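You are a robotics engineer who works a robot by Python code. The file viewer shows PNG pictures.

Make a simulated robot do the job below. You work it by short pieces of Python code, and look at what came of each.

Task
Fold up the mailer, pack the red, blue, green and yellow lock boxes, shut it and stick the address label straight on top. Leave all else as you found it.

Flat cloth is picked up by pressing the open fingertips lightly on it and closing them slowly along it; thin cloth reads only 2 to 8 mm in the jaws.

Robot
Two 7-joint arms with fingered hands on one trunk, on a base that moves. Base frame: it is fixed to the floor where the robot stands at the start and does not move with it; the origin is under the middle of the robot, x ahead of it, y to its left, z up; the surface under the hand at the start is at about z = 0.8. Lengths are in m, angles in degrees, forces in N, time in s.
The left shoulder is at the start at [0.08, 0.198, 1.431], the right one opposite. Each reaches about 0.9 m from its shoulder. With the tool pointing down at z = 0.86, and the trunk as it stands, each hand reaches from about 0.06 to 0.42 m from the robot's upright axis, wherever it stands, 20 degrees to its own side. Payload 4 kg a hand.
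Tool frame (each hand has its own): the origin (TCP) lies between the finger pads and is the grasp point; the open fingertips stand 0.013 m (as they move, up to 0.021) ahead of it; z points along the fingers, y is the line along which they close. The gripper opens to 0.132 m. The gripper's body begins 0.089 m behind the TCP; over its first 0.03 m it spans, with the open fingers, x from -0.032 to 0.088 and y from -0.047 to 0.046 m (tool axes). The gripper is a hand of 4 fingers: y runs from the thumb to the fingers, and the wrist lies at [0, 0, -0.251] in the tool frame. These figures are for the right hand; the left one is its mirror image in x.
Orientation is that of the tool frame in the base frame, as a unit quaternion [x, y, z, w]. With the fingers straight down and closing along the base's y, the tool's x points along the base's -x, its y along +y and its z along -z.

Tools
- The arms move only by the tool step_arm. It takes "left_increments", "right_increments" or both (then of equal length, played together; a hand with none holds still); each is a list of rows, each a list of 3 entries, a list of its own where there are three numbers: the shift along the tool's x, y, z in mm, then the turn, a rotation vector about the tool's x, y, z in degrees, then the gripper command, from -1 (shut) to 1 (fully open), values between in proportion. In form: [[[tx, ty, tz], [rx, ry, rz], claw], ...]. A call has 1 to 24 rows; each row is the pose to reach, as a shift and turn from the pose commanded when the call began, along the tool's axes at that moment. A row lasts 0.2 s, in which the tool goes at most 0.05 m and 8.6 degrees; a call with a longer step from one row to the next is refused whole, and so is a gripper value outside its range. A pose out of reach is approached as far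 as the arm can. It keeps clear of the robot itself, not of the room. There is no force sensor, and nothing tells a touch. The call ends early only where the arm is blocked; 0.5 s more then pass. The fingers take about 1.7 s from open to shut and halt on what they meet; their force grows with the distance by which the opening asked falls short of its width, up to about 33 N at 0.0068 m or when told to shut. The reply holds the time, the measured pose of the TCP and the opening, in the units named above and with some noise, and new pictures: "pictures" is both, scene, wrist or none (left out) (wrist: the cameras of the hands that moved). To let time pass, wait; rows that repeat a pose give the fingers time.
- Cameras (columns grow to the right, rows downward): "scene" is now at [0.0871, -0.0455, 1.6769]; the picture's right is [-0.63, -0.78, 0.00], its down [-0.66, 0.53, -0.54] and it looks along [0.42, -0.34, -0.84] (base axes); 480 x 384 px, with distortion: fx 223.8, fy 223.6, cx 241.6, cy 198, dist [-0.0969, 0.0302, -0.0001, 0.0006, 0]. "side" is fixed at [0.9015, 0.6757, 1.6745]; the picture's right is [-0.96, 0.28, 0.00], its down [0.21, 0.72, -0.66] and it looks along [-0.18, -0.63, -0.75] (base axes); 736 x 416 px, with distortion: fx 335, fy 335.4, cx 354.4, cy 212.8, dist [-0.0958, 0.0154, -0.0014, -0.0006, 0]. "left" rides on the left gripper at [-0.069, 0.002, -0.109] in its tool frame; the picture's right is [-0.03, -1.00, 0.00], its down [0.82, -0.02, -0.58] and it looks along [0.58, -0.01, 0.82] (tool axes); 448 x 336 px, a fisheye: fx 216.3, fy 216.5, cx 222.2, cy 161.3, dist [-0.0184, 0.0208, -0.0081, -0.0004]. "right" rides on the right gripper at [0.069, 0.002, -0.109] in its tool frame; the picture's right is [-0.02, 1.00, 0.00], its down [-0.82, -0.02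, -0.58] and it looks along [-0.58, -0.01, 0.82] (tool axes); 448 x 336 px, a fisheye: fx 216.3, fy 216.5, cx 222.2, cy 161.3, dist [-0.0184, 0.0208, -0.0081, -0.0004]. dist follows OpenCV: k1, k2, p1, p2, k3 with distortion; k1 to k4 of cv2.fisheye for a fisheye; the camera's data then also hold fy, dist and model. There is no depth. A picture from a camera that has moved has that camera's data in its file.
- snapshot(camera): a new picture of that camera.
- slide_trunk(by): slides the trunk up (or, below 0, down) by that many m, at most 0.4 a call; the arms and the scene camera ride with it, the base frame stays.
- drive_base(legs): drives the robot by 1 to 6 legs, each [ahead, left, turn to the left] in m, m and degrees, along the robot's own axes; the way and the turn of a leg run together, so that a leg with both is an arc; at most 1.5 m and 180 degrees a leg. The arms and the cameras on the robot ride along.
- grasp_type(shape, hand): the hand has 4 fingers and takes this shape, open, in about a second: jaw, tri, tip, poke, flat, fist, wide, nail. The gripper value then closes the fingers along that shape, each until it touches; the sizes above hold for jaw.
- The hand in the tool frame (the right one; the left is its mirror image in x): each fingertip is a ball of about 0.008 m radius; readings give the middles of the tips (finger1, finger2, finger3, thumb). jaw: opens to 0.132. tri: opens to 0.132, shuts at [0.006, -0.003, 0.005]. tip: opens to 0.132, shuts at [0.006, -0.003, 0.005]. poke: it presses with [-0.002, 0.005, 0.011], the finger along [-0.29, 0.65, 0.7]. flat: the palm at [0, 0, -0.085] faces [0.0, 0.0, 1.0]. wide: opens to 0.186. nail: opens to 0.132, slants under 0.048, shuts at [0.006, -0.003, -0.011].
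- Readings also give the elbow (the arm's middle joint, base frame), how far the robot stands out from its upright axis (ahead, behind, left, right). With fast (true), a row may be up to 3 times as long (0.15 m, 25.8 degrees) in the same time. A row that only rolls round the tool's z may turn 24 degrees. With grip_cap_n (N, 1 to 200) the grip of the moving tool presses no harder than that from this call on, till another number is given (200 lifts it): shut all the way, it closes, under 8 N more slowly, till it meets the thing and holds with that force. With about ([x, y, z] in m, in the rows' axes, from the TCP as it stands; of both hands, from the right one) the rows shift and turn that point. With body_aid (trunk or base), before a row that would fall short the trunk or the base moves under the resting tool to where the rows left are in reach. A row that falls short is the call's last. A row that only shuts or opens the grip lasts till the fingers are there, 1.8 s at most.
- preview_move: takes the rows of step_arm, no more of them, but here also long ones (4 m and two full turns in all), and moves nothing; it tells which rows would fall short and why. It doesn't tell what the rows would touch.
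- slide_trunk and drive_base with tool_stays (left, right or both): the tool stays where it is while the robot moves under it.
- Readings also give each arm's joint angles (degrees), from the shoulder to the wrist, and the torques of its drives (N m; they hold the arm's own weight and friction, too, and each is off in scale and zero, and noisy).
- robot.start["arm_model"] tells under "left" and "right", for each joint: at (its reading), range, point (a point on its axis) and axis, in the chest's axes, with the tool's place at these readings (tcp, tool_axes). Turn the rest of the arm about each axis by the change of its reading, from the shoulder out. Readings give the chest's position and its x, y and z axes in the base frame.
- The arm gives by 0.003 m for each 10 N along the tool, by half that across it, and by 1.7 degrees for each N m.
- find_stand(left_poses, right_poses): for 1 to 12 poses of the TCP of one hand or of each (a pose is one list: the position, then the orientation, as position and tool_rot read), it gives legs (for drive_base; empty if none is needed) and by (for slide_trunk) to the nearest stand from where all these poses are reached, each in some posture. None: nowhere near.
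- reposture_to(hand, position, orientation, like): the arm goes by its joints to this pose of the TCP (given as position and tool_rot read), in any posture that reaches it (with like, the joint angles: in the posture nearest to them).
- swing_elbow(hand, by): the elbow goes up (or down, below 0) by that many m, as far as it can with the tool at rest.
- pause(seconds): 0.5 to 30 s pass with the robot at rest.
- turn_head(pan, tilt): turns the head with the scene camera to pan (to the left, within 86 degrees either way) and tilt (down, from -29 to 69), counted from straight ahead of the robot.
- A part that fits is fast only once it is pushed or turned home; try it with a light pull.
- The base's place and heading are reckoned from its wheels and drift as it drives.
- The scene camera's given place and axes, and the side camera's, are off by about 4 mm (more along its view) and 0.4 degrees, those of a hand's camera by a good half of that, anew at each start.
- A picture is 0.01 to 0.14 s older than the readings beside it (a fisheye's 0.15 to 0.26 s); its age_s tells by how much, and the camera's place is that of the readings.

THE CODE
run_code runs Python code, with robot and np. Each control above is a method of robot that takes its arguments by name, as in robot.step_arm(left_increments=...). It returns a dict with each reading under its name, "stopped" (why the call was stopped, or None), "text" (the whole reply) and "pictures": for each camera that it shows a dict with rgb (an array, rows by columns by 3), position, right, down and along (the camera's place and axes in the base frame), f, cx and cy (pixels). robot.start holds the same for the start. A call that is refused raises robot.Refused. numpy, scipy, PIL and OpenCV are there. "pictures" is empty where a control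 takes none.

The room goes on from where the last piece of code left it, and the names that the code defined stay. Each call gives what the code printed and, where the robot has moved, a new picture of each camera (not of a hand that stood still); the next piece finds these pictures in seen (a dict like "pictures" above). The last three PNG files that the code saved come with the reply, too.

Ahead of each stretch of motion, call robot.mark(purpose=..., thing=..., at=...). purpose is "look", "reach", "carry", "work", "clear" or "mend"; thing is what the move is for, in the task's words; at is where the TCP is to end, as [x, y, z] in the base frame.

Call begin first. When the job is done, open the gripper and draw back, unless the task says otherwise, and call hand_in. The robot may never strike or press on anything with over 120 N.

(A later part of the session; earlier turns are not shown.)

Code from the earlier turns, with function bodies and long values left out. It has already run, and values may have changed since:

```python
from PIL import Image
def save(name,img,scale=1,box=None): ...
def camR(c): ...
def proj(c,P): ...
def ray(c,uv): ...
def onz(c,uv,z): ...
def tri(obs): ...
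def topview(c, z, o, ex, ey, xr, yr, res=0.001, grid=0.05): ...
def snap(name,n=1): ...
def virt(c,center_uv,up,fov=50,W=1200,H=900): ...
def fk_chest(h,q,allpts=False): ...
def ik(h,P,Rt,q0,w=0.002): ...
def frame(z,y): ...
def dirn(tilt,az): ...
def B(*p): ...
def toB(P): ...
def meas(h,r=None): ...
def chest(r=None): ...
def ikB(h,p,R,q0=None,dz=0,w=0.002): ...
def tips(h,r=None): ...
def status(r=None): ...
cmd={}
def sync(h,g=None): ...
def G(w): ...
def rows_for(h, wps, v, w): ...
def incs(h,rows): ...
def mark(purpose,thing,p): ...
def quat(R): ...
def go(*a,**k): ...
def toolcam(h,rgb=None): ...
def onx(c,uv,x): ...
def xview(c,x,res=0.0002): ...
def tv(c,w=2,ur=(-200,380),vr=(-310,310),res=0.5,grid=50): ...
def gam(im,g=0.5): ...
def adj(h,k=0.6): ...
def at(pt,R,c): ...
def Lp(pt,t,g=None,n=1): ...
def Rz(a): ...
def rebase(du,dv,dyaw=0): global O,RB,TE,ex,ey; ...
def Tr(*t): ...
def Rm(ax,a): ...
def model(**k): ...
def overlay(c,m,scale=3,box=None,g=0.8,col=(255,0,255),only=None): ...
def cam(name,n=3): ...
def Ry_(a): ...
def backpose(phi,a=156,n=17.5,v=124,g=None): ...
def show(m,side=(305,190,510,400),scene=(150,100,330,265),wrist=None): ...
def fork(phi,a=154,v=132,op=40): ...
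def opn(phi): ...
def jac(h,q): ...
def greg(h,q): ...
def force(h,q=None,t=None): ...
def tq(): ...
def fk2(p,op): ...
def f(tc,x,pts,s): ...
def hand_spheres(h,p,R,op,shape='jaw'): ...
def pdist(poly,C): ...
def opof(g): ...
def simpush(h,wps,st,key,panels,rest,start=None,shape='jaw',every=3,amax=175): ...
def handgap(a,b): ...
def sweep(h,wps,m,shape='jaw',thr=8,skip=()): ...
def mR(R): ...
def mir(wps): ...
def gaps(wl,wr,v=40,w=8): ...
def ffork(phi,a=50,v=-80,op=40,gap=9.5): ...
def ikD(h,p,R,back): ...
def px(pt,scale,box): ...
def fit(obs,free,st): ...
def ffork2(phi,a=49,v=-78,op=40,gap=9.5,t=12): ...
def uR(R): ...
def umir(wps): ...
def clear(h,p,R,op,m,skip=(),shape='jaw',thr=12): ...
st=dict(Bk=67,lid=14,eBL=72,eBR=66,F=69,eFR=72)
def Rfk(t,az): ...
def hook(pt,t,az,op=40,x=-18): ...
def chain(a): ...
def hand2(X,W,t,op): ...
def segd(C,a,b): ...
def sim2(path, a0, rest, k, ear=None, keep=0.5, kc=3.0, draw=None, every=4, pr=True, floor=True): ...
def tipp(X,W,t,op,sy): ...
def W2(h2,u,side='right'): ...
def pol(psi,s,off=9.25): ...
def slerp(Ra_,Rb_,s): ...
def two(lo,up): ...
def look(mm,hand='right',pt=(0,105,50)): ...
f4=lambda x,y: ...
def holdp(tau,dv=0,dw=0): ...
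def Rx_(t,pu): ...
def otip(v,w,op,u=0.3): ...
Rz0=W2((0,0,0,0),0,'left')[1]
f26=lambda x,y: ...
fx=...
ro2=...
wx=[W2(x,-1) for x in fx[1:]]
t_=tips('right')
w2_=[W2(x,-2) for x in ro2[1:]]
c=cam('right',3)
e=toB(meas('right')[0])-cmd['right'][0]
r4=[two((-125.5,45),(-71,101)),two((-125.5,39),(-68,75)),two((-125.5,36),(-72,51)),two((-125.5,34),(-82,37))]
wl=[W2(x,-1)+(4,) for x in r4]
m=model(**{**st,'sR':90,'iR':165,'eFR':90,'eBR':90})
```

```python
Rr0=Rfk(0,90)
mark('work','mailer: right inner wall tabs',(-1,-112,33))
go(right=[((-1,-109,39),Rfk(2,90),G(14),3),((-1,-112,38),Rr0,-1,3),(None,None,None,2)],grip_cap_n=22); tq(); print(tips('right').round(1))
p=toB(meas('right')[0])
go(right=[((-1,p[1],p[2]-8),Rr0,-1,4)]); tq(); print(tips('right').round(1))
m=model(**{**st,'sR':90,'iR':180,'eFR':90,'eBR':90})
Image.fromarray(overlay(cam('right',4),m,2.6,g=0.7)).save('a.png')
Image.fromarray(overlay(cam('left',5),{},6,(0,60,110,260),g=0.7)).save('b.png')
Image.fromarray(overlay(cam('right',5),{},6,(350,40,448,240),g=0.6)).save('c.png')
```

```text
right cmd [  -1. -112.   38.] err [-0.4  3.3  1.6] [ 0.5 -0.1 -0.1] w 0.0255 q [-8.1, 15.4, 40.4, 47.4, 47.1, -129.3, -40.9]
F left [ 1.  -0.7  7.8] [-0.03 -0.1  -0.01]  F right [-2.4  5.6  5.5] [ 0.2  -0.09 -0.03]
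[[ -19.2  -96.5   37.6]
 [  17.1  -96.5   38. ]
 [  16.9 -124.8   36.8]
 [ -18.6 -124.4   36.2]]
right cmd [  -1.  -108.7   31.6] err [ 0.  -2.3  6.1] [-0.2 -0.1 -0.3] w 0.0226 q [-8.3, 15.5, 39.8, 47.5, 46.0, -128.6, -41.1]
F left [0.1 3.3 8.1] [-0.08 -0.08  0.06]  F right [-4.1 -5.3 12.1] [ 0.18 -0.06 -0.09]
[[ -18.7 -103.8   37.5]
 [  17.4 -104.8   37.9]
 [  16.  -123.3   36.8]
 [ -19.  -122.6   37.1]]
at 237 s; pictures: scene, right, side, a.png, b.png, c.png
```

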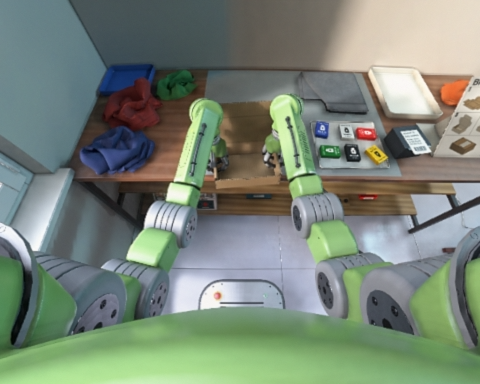

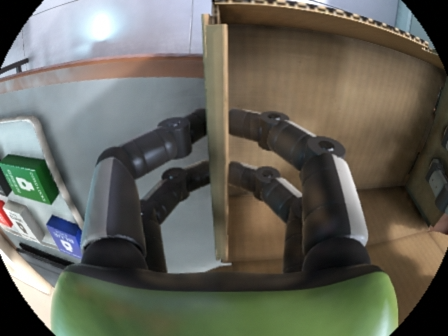

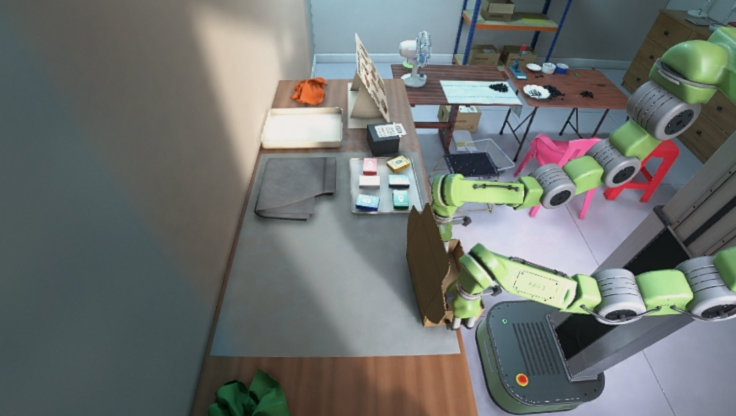

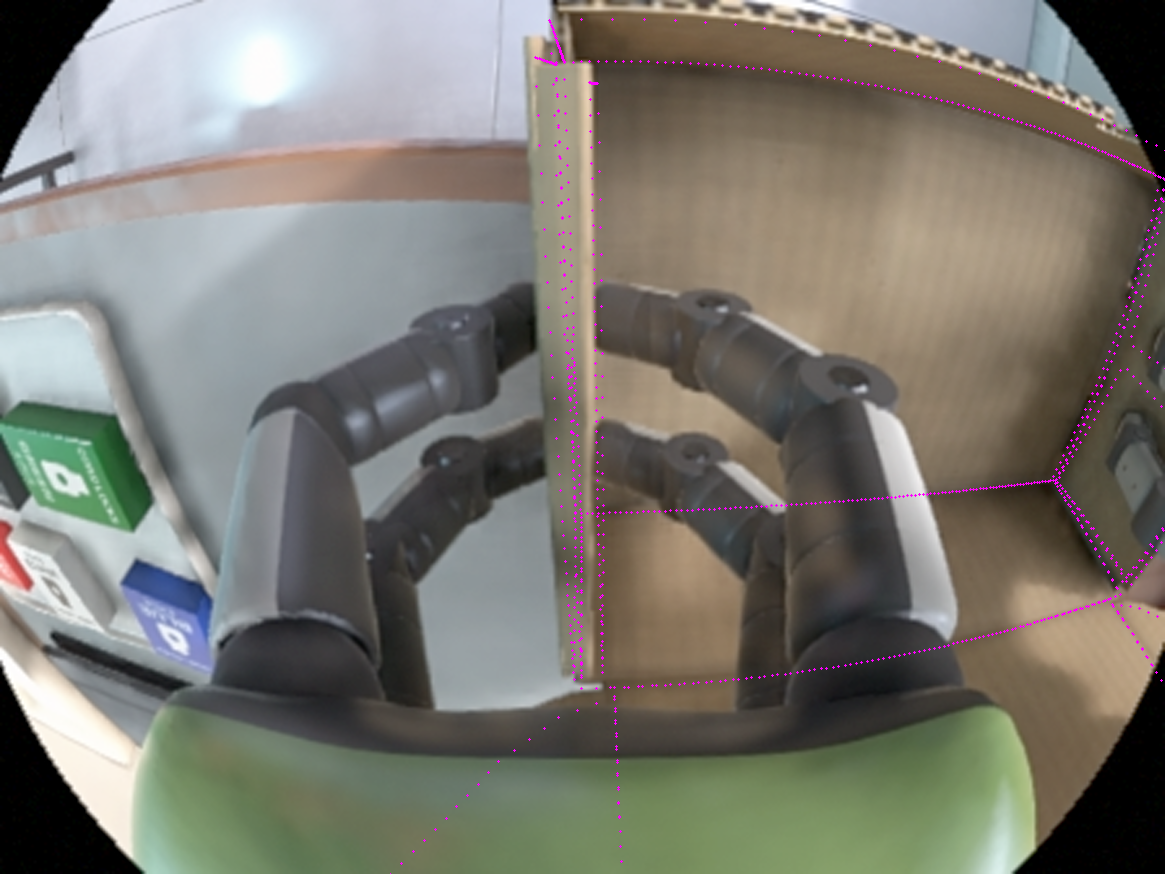

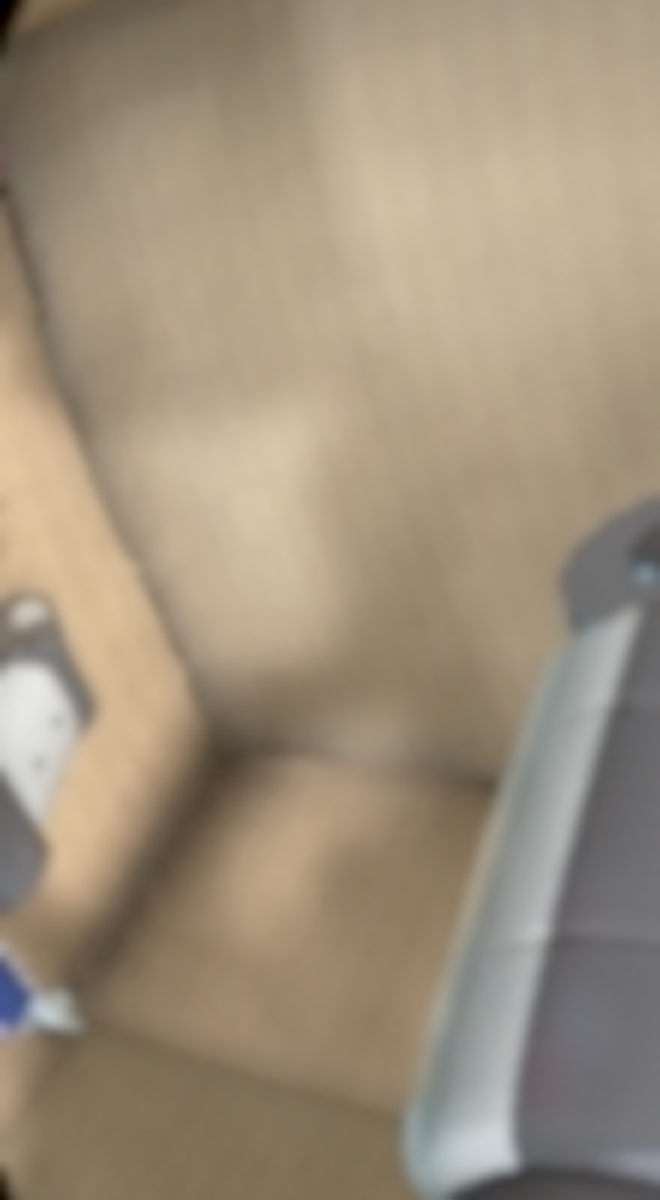

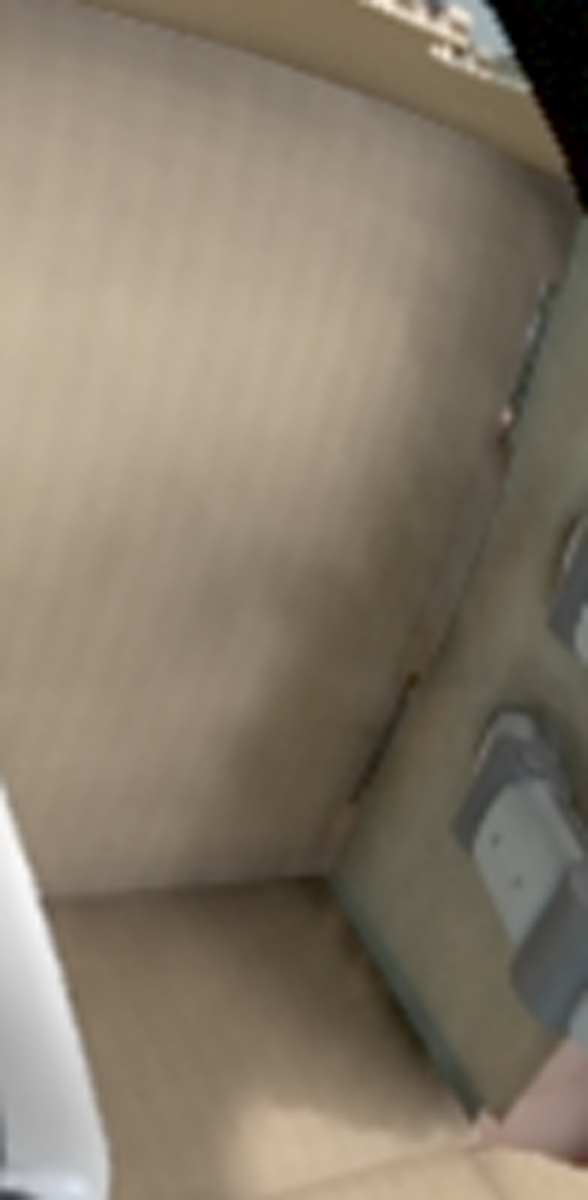

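```python
r0=cam('right',5)
mark('work','mailer: right inner wall tabs',(-1,-112,22))
go(right=[((-1,-111.5,30),Rr0,-1,2),((-1,-111.5,22),Rr0,-1,5)],grip_cap_n=9); tq(); print(tips('right').round(1))
r1=cam('right',5)
Image.fromarray(np.hstack([overlay(c,{},4,(160,0,290,290),g=0.7) for c in (r0,r1)])).save('a.png')
Image.fromarray(overlay(cam('left',5),{},6,(0,60,110,260),g=0.7)).save('b.png')
```

```text
right cmd [  -1.  -111.5   22. ] err [ 1.2 -1.7  1.6] [ 0.1 -0.2 -0.1] w 0.0177 q [-8.0, 15.6, 38.0, 47.6, 44.6, -126.1, -43.0]
F left [-0.2  1.8  8.2] [-0.04 -0.07  0.  ]  F right [ 0.8 -1.2  4.6] [-0.01 -0.1   0.02]
[[ -17.8 -104.3   20.5]
 [  18.2 -104.7   21.7]
 [  17.6 -125.4   22. ]
 [ -18.2 -124.6   21.2]]
at 239 s; pictures: scene, right, side, a.png, b.png
```

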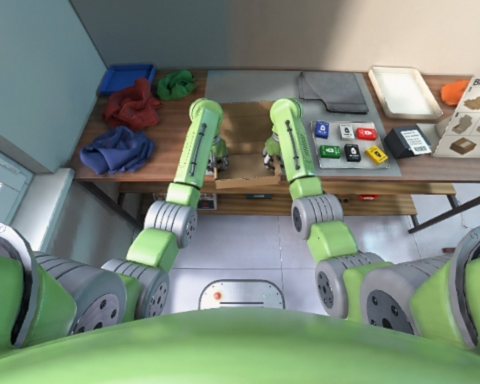

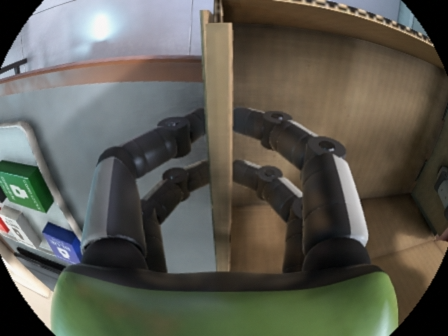

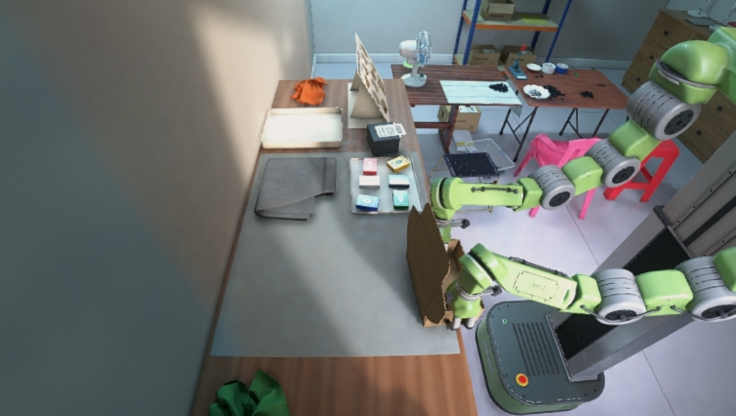

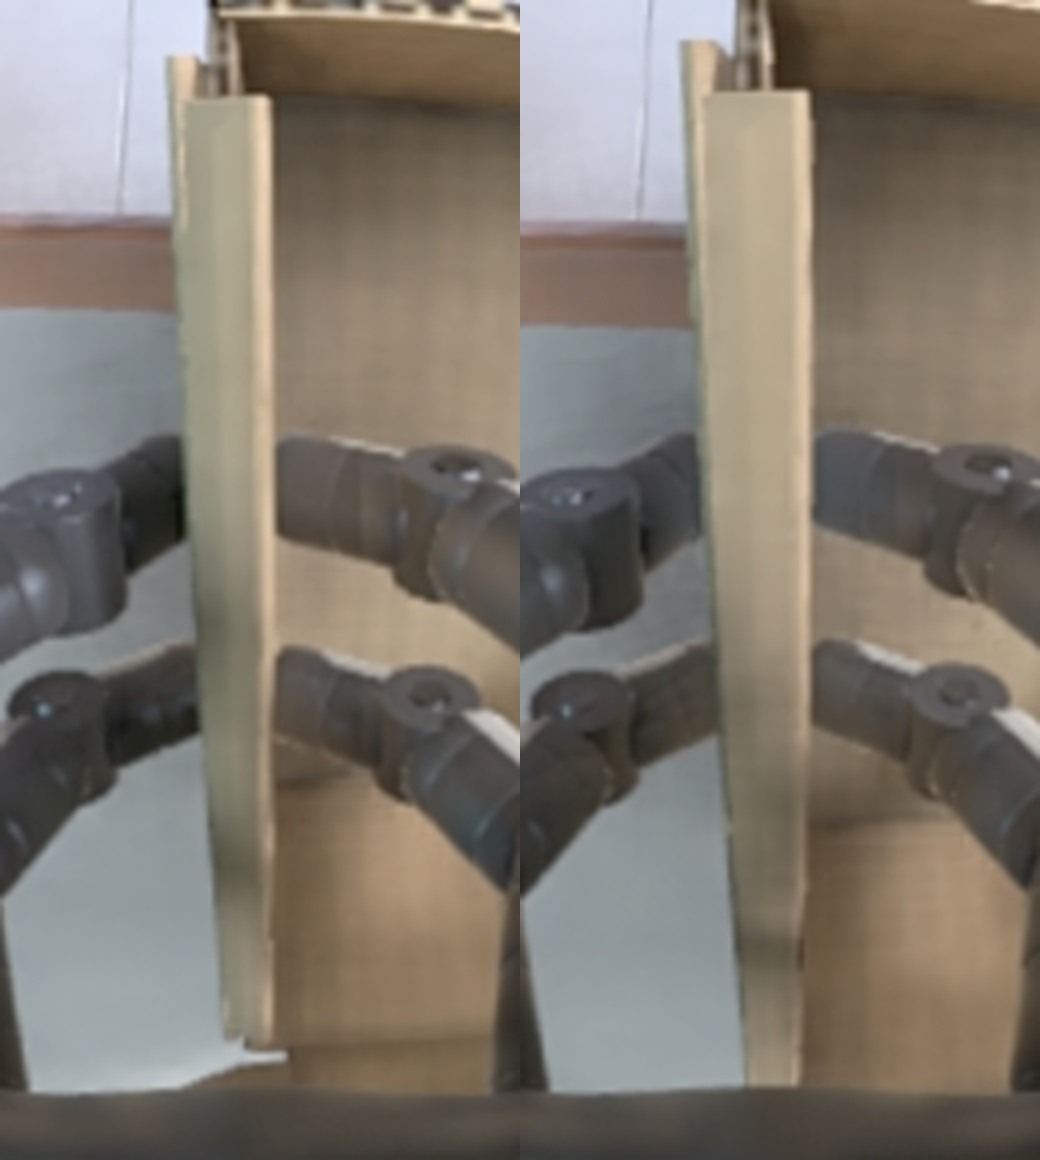

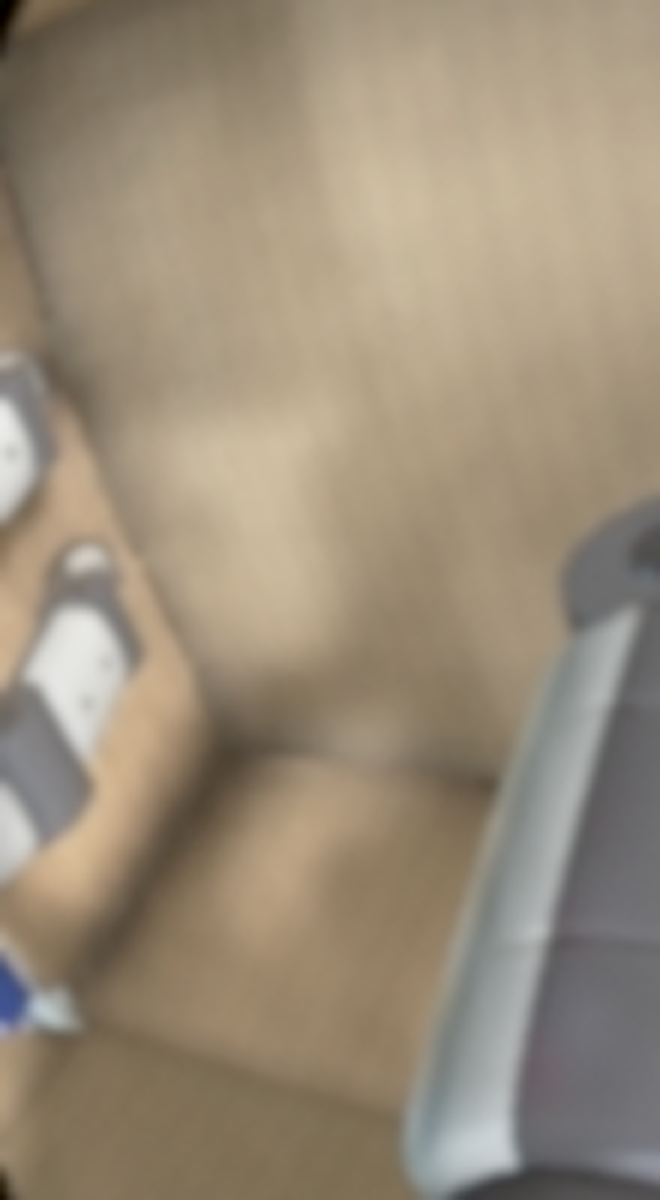

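```python
pl=toB(meas('left')[0]); pr=toB(meas('right')[0]); print(pl,pr)
mark('clear','mailer: side walls',(-1,-112.5,40))
go(left=[((pl[0],pl[1],pl[2]),None,G(24),4)],right=[((-1,-112.5,30),None,G(24),4)]); tq(); print(tips('left').round(1),tips('right').round(1))
r1=cam('right',5); l1=cam('left',5)
Image.fromarray(np.hstack([overlay(c,{},4,(140,0,310,290),g=0.7) for c in (l1,r1)])).save('a.png')
Image.fromarray(np.hstack([overlay(l1,{},5,(0,40,110,260),g=0.7),overlay(r1,{},5,(338,40,448,260),g=0.6)])).save('b.png')
Image.fromarray(overlay(cam('scene',5),m,9,(190,85,310,200))).save('c.png')
```

```text
[ -0.4863 111.3769  39.1   ] [   0.1875 -113.1917   23.6   ]
left cmd [ -0.5 111.4  39.1] err [ 1.4 -0.1  0.2] [-0.2 -0.  -0.5] w 0.0233 q [-11.7, 10.9, 42.2, 52.0, 48.8, -132.5, -24.2]
right cmd [  -1.  -112.5   30. ] err [-1.7 -1.   0.6] [ 0.1  0.  -0.1] w 0.0223 q [-7.9, 14.9, 39.5, 47.7, 45.7, -127.7, -42.1]
F left [ 0.3 -1.4  0.6] [-0.06  0.03 -0.  ]  F right [-0.3  1.3 -0.3] [ 0.04 -0.08 -0.02]
[[-17.   95.6  37.2]
 [ 18.5  95.9  36.3]
 [ 18.8 125.4  37.2]
 [-17.  124.8  36.5]] [[ -20.2 -100.5   27.9]
 [  14.3  -99.8   28.2]
 [  15.3 -127.8   27.6]
 [ -21.4 -127.6   27.3]]
at 242 s; pictures: scene, right, left, side, a.png, b.png, c.png
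```

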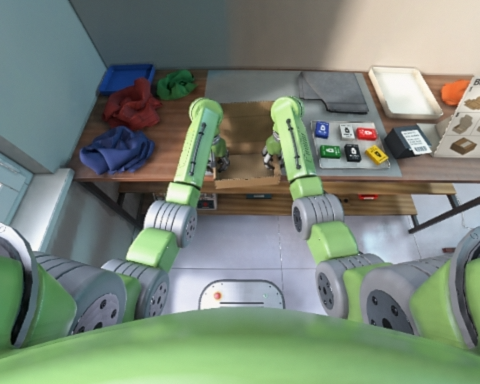

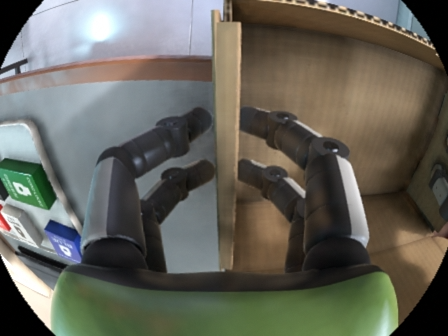

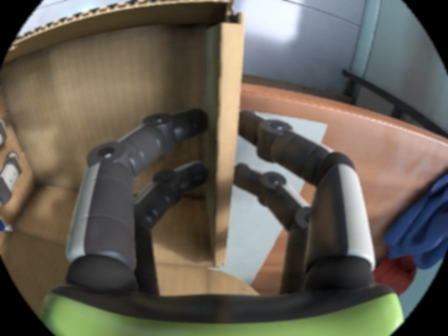

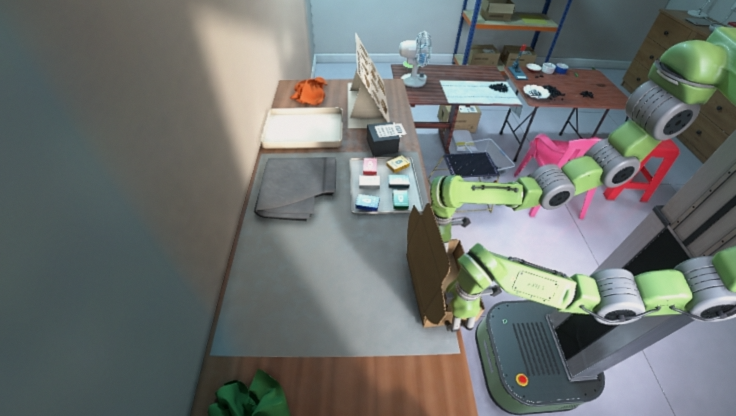

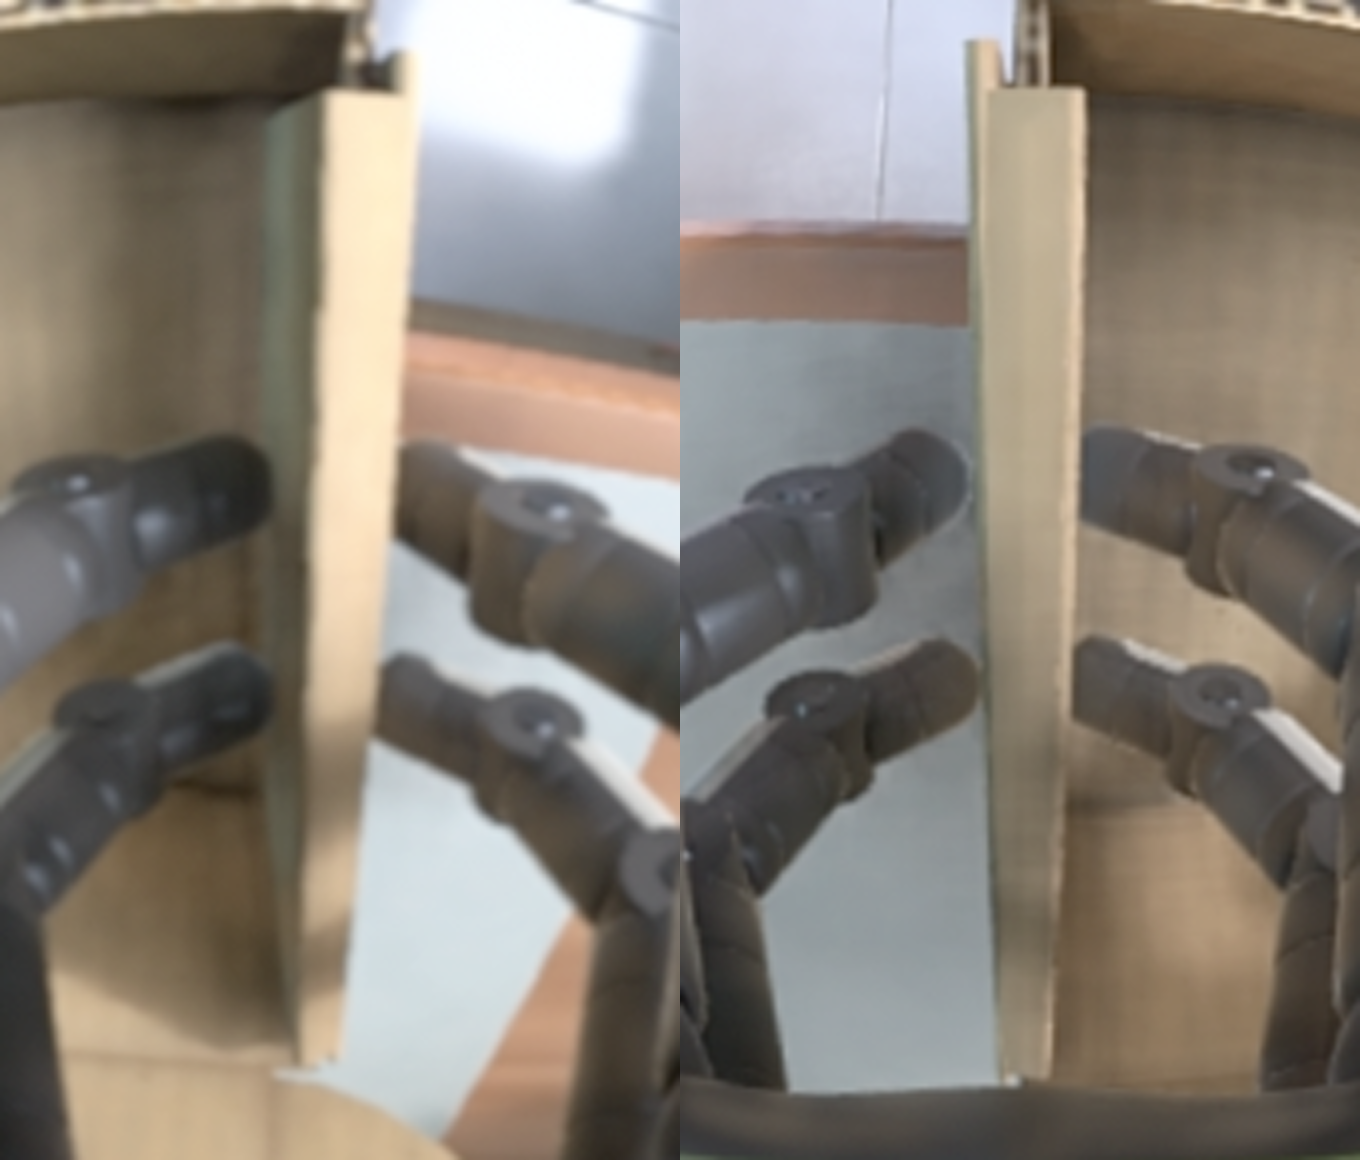

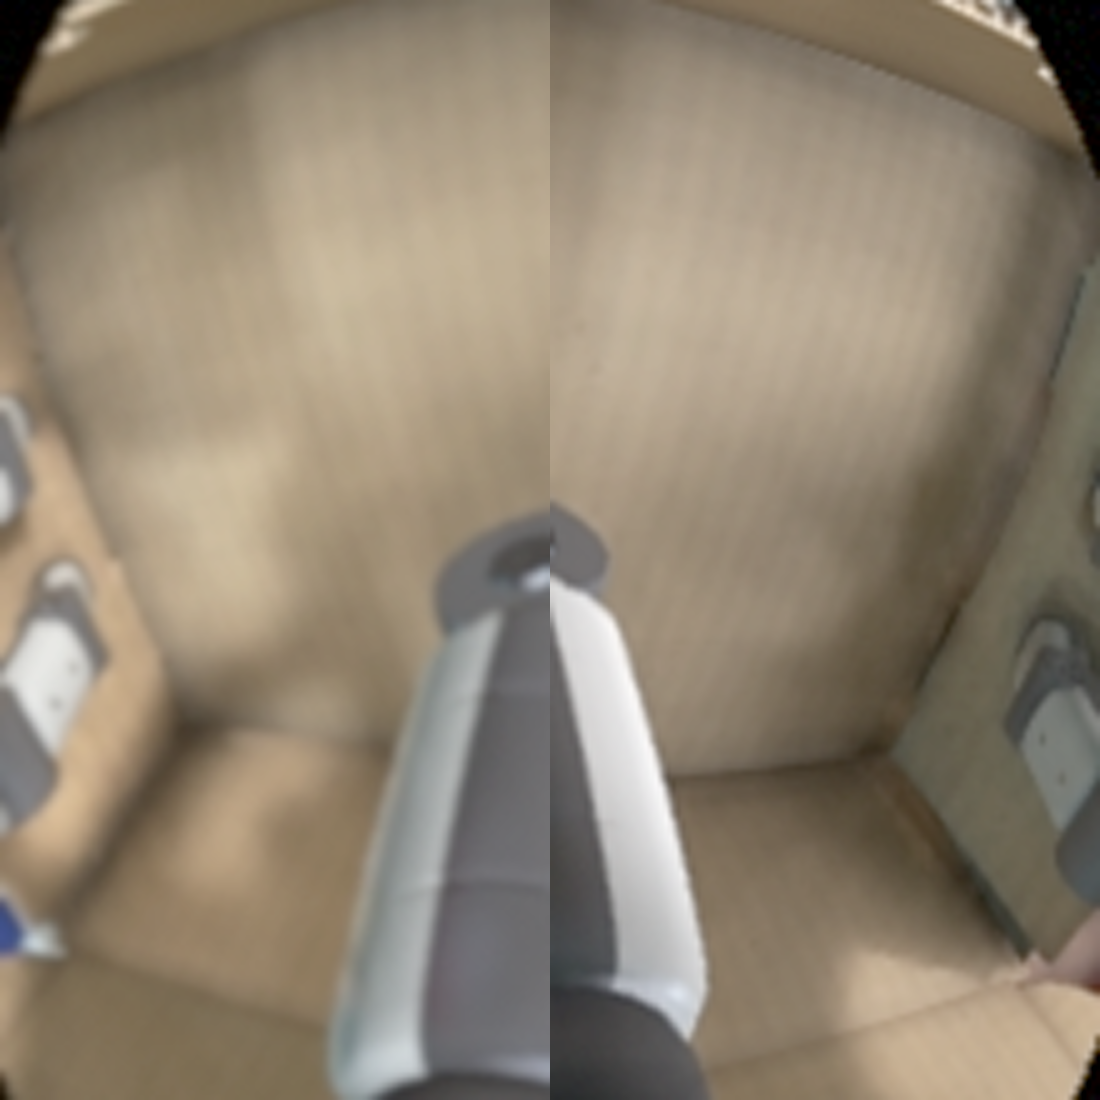

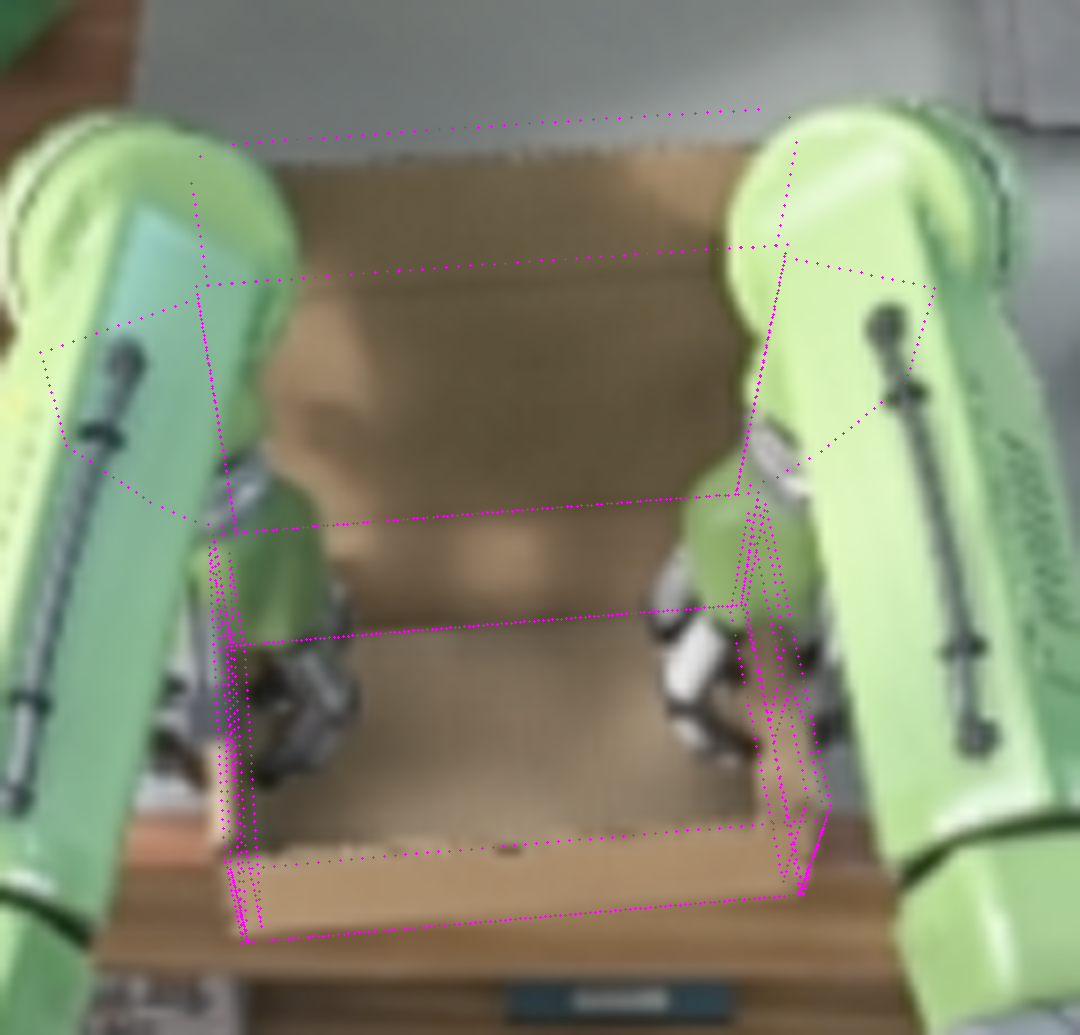

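```python
mark('work','mailer: inner wall tabs',(-1,111,22))
go(left=[((-1,111,39),Rz0,-1,3),(None,None,None,2)],grip_cap_n=16); print(tips('left').round(1))
go(left=[((-1,111,36),Rz0,-1,2),((-1,111,22),Rz0,-1,6)],right=[((-1,-112.5,92),None,G(24),4),((-1,-112,92),None,-1,2),((-1,-112,88),None,-1,2)],grip_cap_n=9); tq(); print(tips('left').round(1),tips('right').round(1))
r1=cam('right',5); l1=cam('left',5)
Image.fromarray(np.hstack([overlay(c,{},4,(140,0,310,290),g=0.7) for c in (l1,r1)])).save('a.png')
Image.fromarray(np.hstack([overlay(l1,{},5,(0,40,110,260),g=0.7),overlay(r1,{},5,(338,40,448,260),g=0.6)])).save('b.png')
```

```text
left cmd [ -1. 111.  39.] err [ 1.3  0.7 -0.4] [-0.2  0.1 -0.1] w 0.0161 q [-11.8, 10.7, 42.3, 52.1, 48.8, -132.4, -24.1]
[[-17.8 103.1  37.3]
 [ 18.9 101.9  36.5]
 [ 18.2 121.8  37. ]
 [-17.8 123.1  35.5]]
left cmd [ -1. 111.  22.] err [2.7 0.2 4.5] [-0.1 -0.2 -0.3] w 0.0178 q [-11.8, 11.6, 39.8, 52.0, 46.6, -129.2, -26.3]
right cmd [  -1. -112.   88.] err [-0.5 -1.7  1. ] [ 0.1  0.  -0.1] w 0.0 q [-7.9, 13.8, 49.7, 44.8, 53.2, -138.7, -34.6]
F left [-0.5  0.9  9.8] [-0.07  0.08 -0.03]  F right [ 1.4 -0.4 -1. ] [0.03 0.06 0.05]
[[-16.4 102.7  25. ]
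 [ 20.3 101.3  24.5]
 [ 18.9 122.5  24. ]
 [-16.1 123.9  23.7]] [[ -19.2  -96.4   83.9]
 [  16.  -108.1   82.9]
 [  17.  -121.5   83.7]
 [ -20.  -117.4   83.5]]
at 245 s; pictures: scene, right, left, side, a.png, b.png
```

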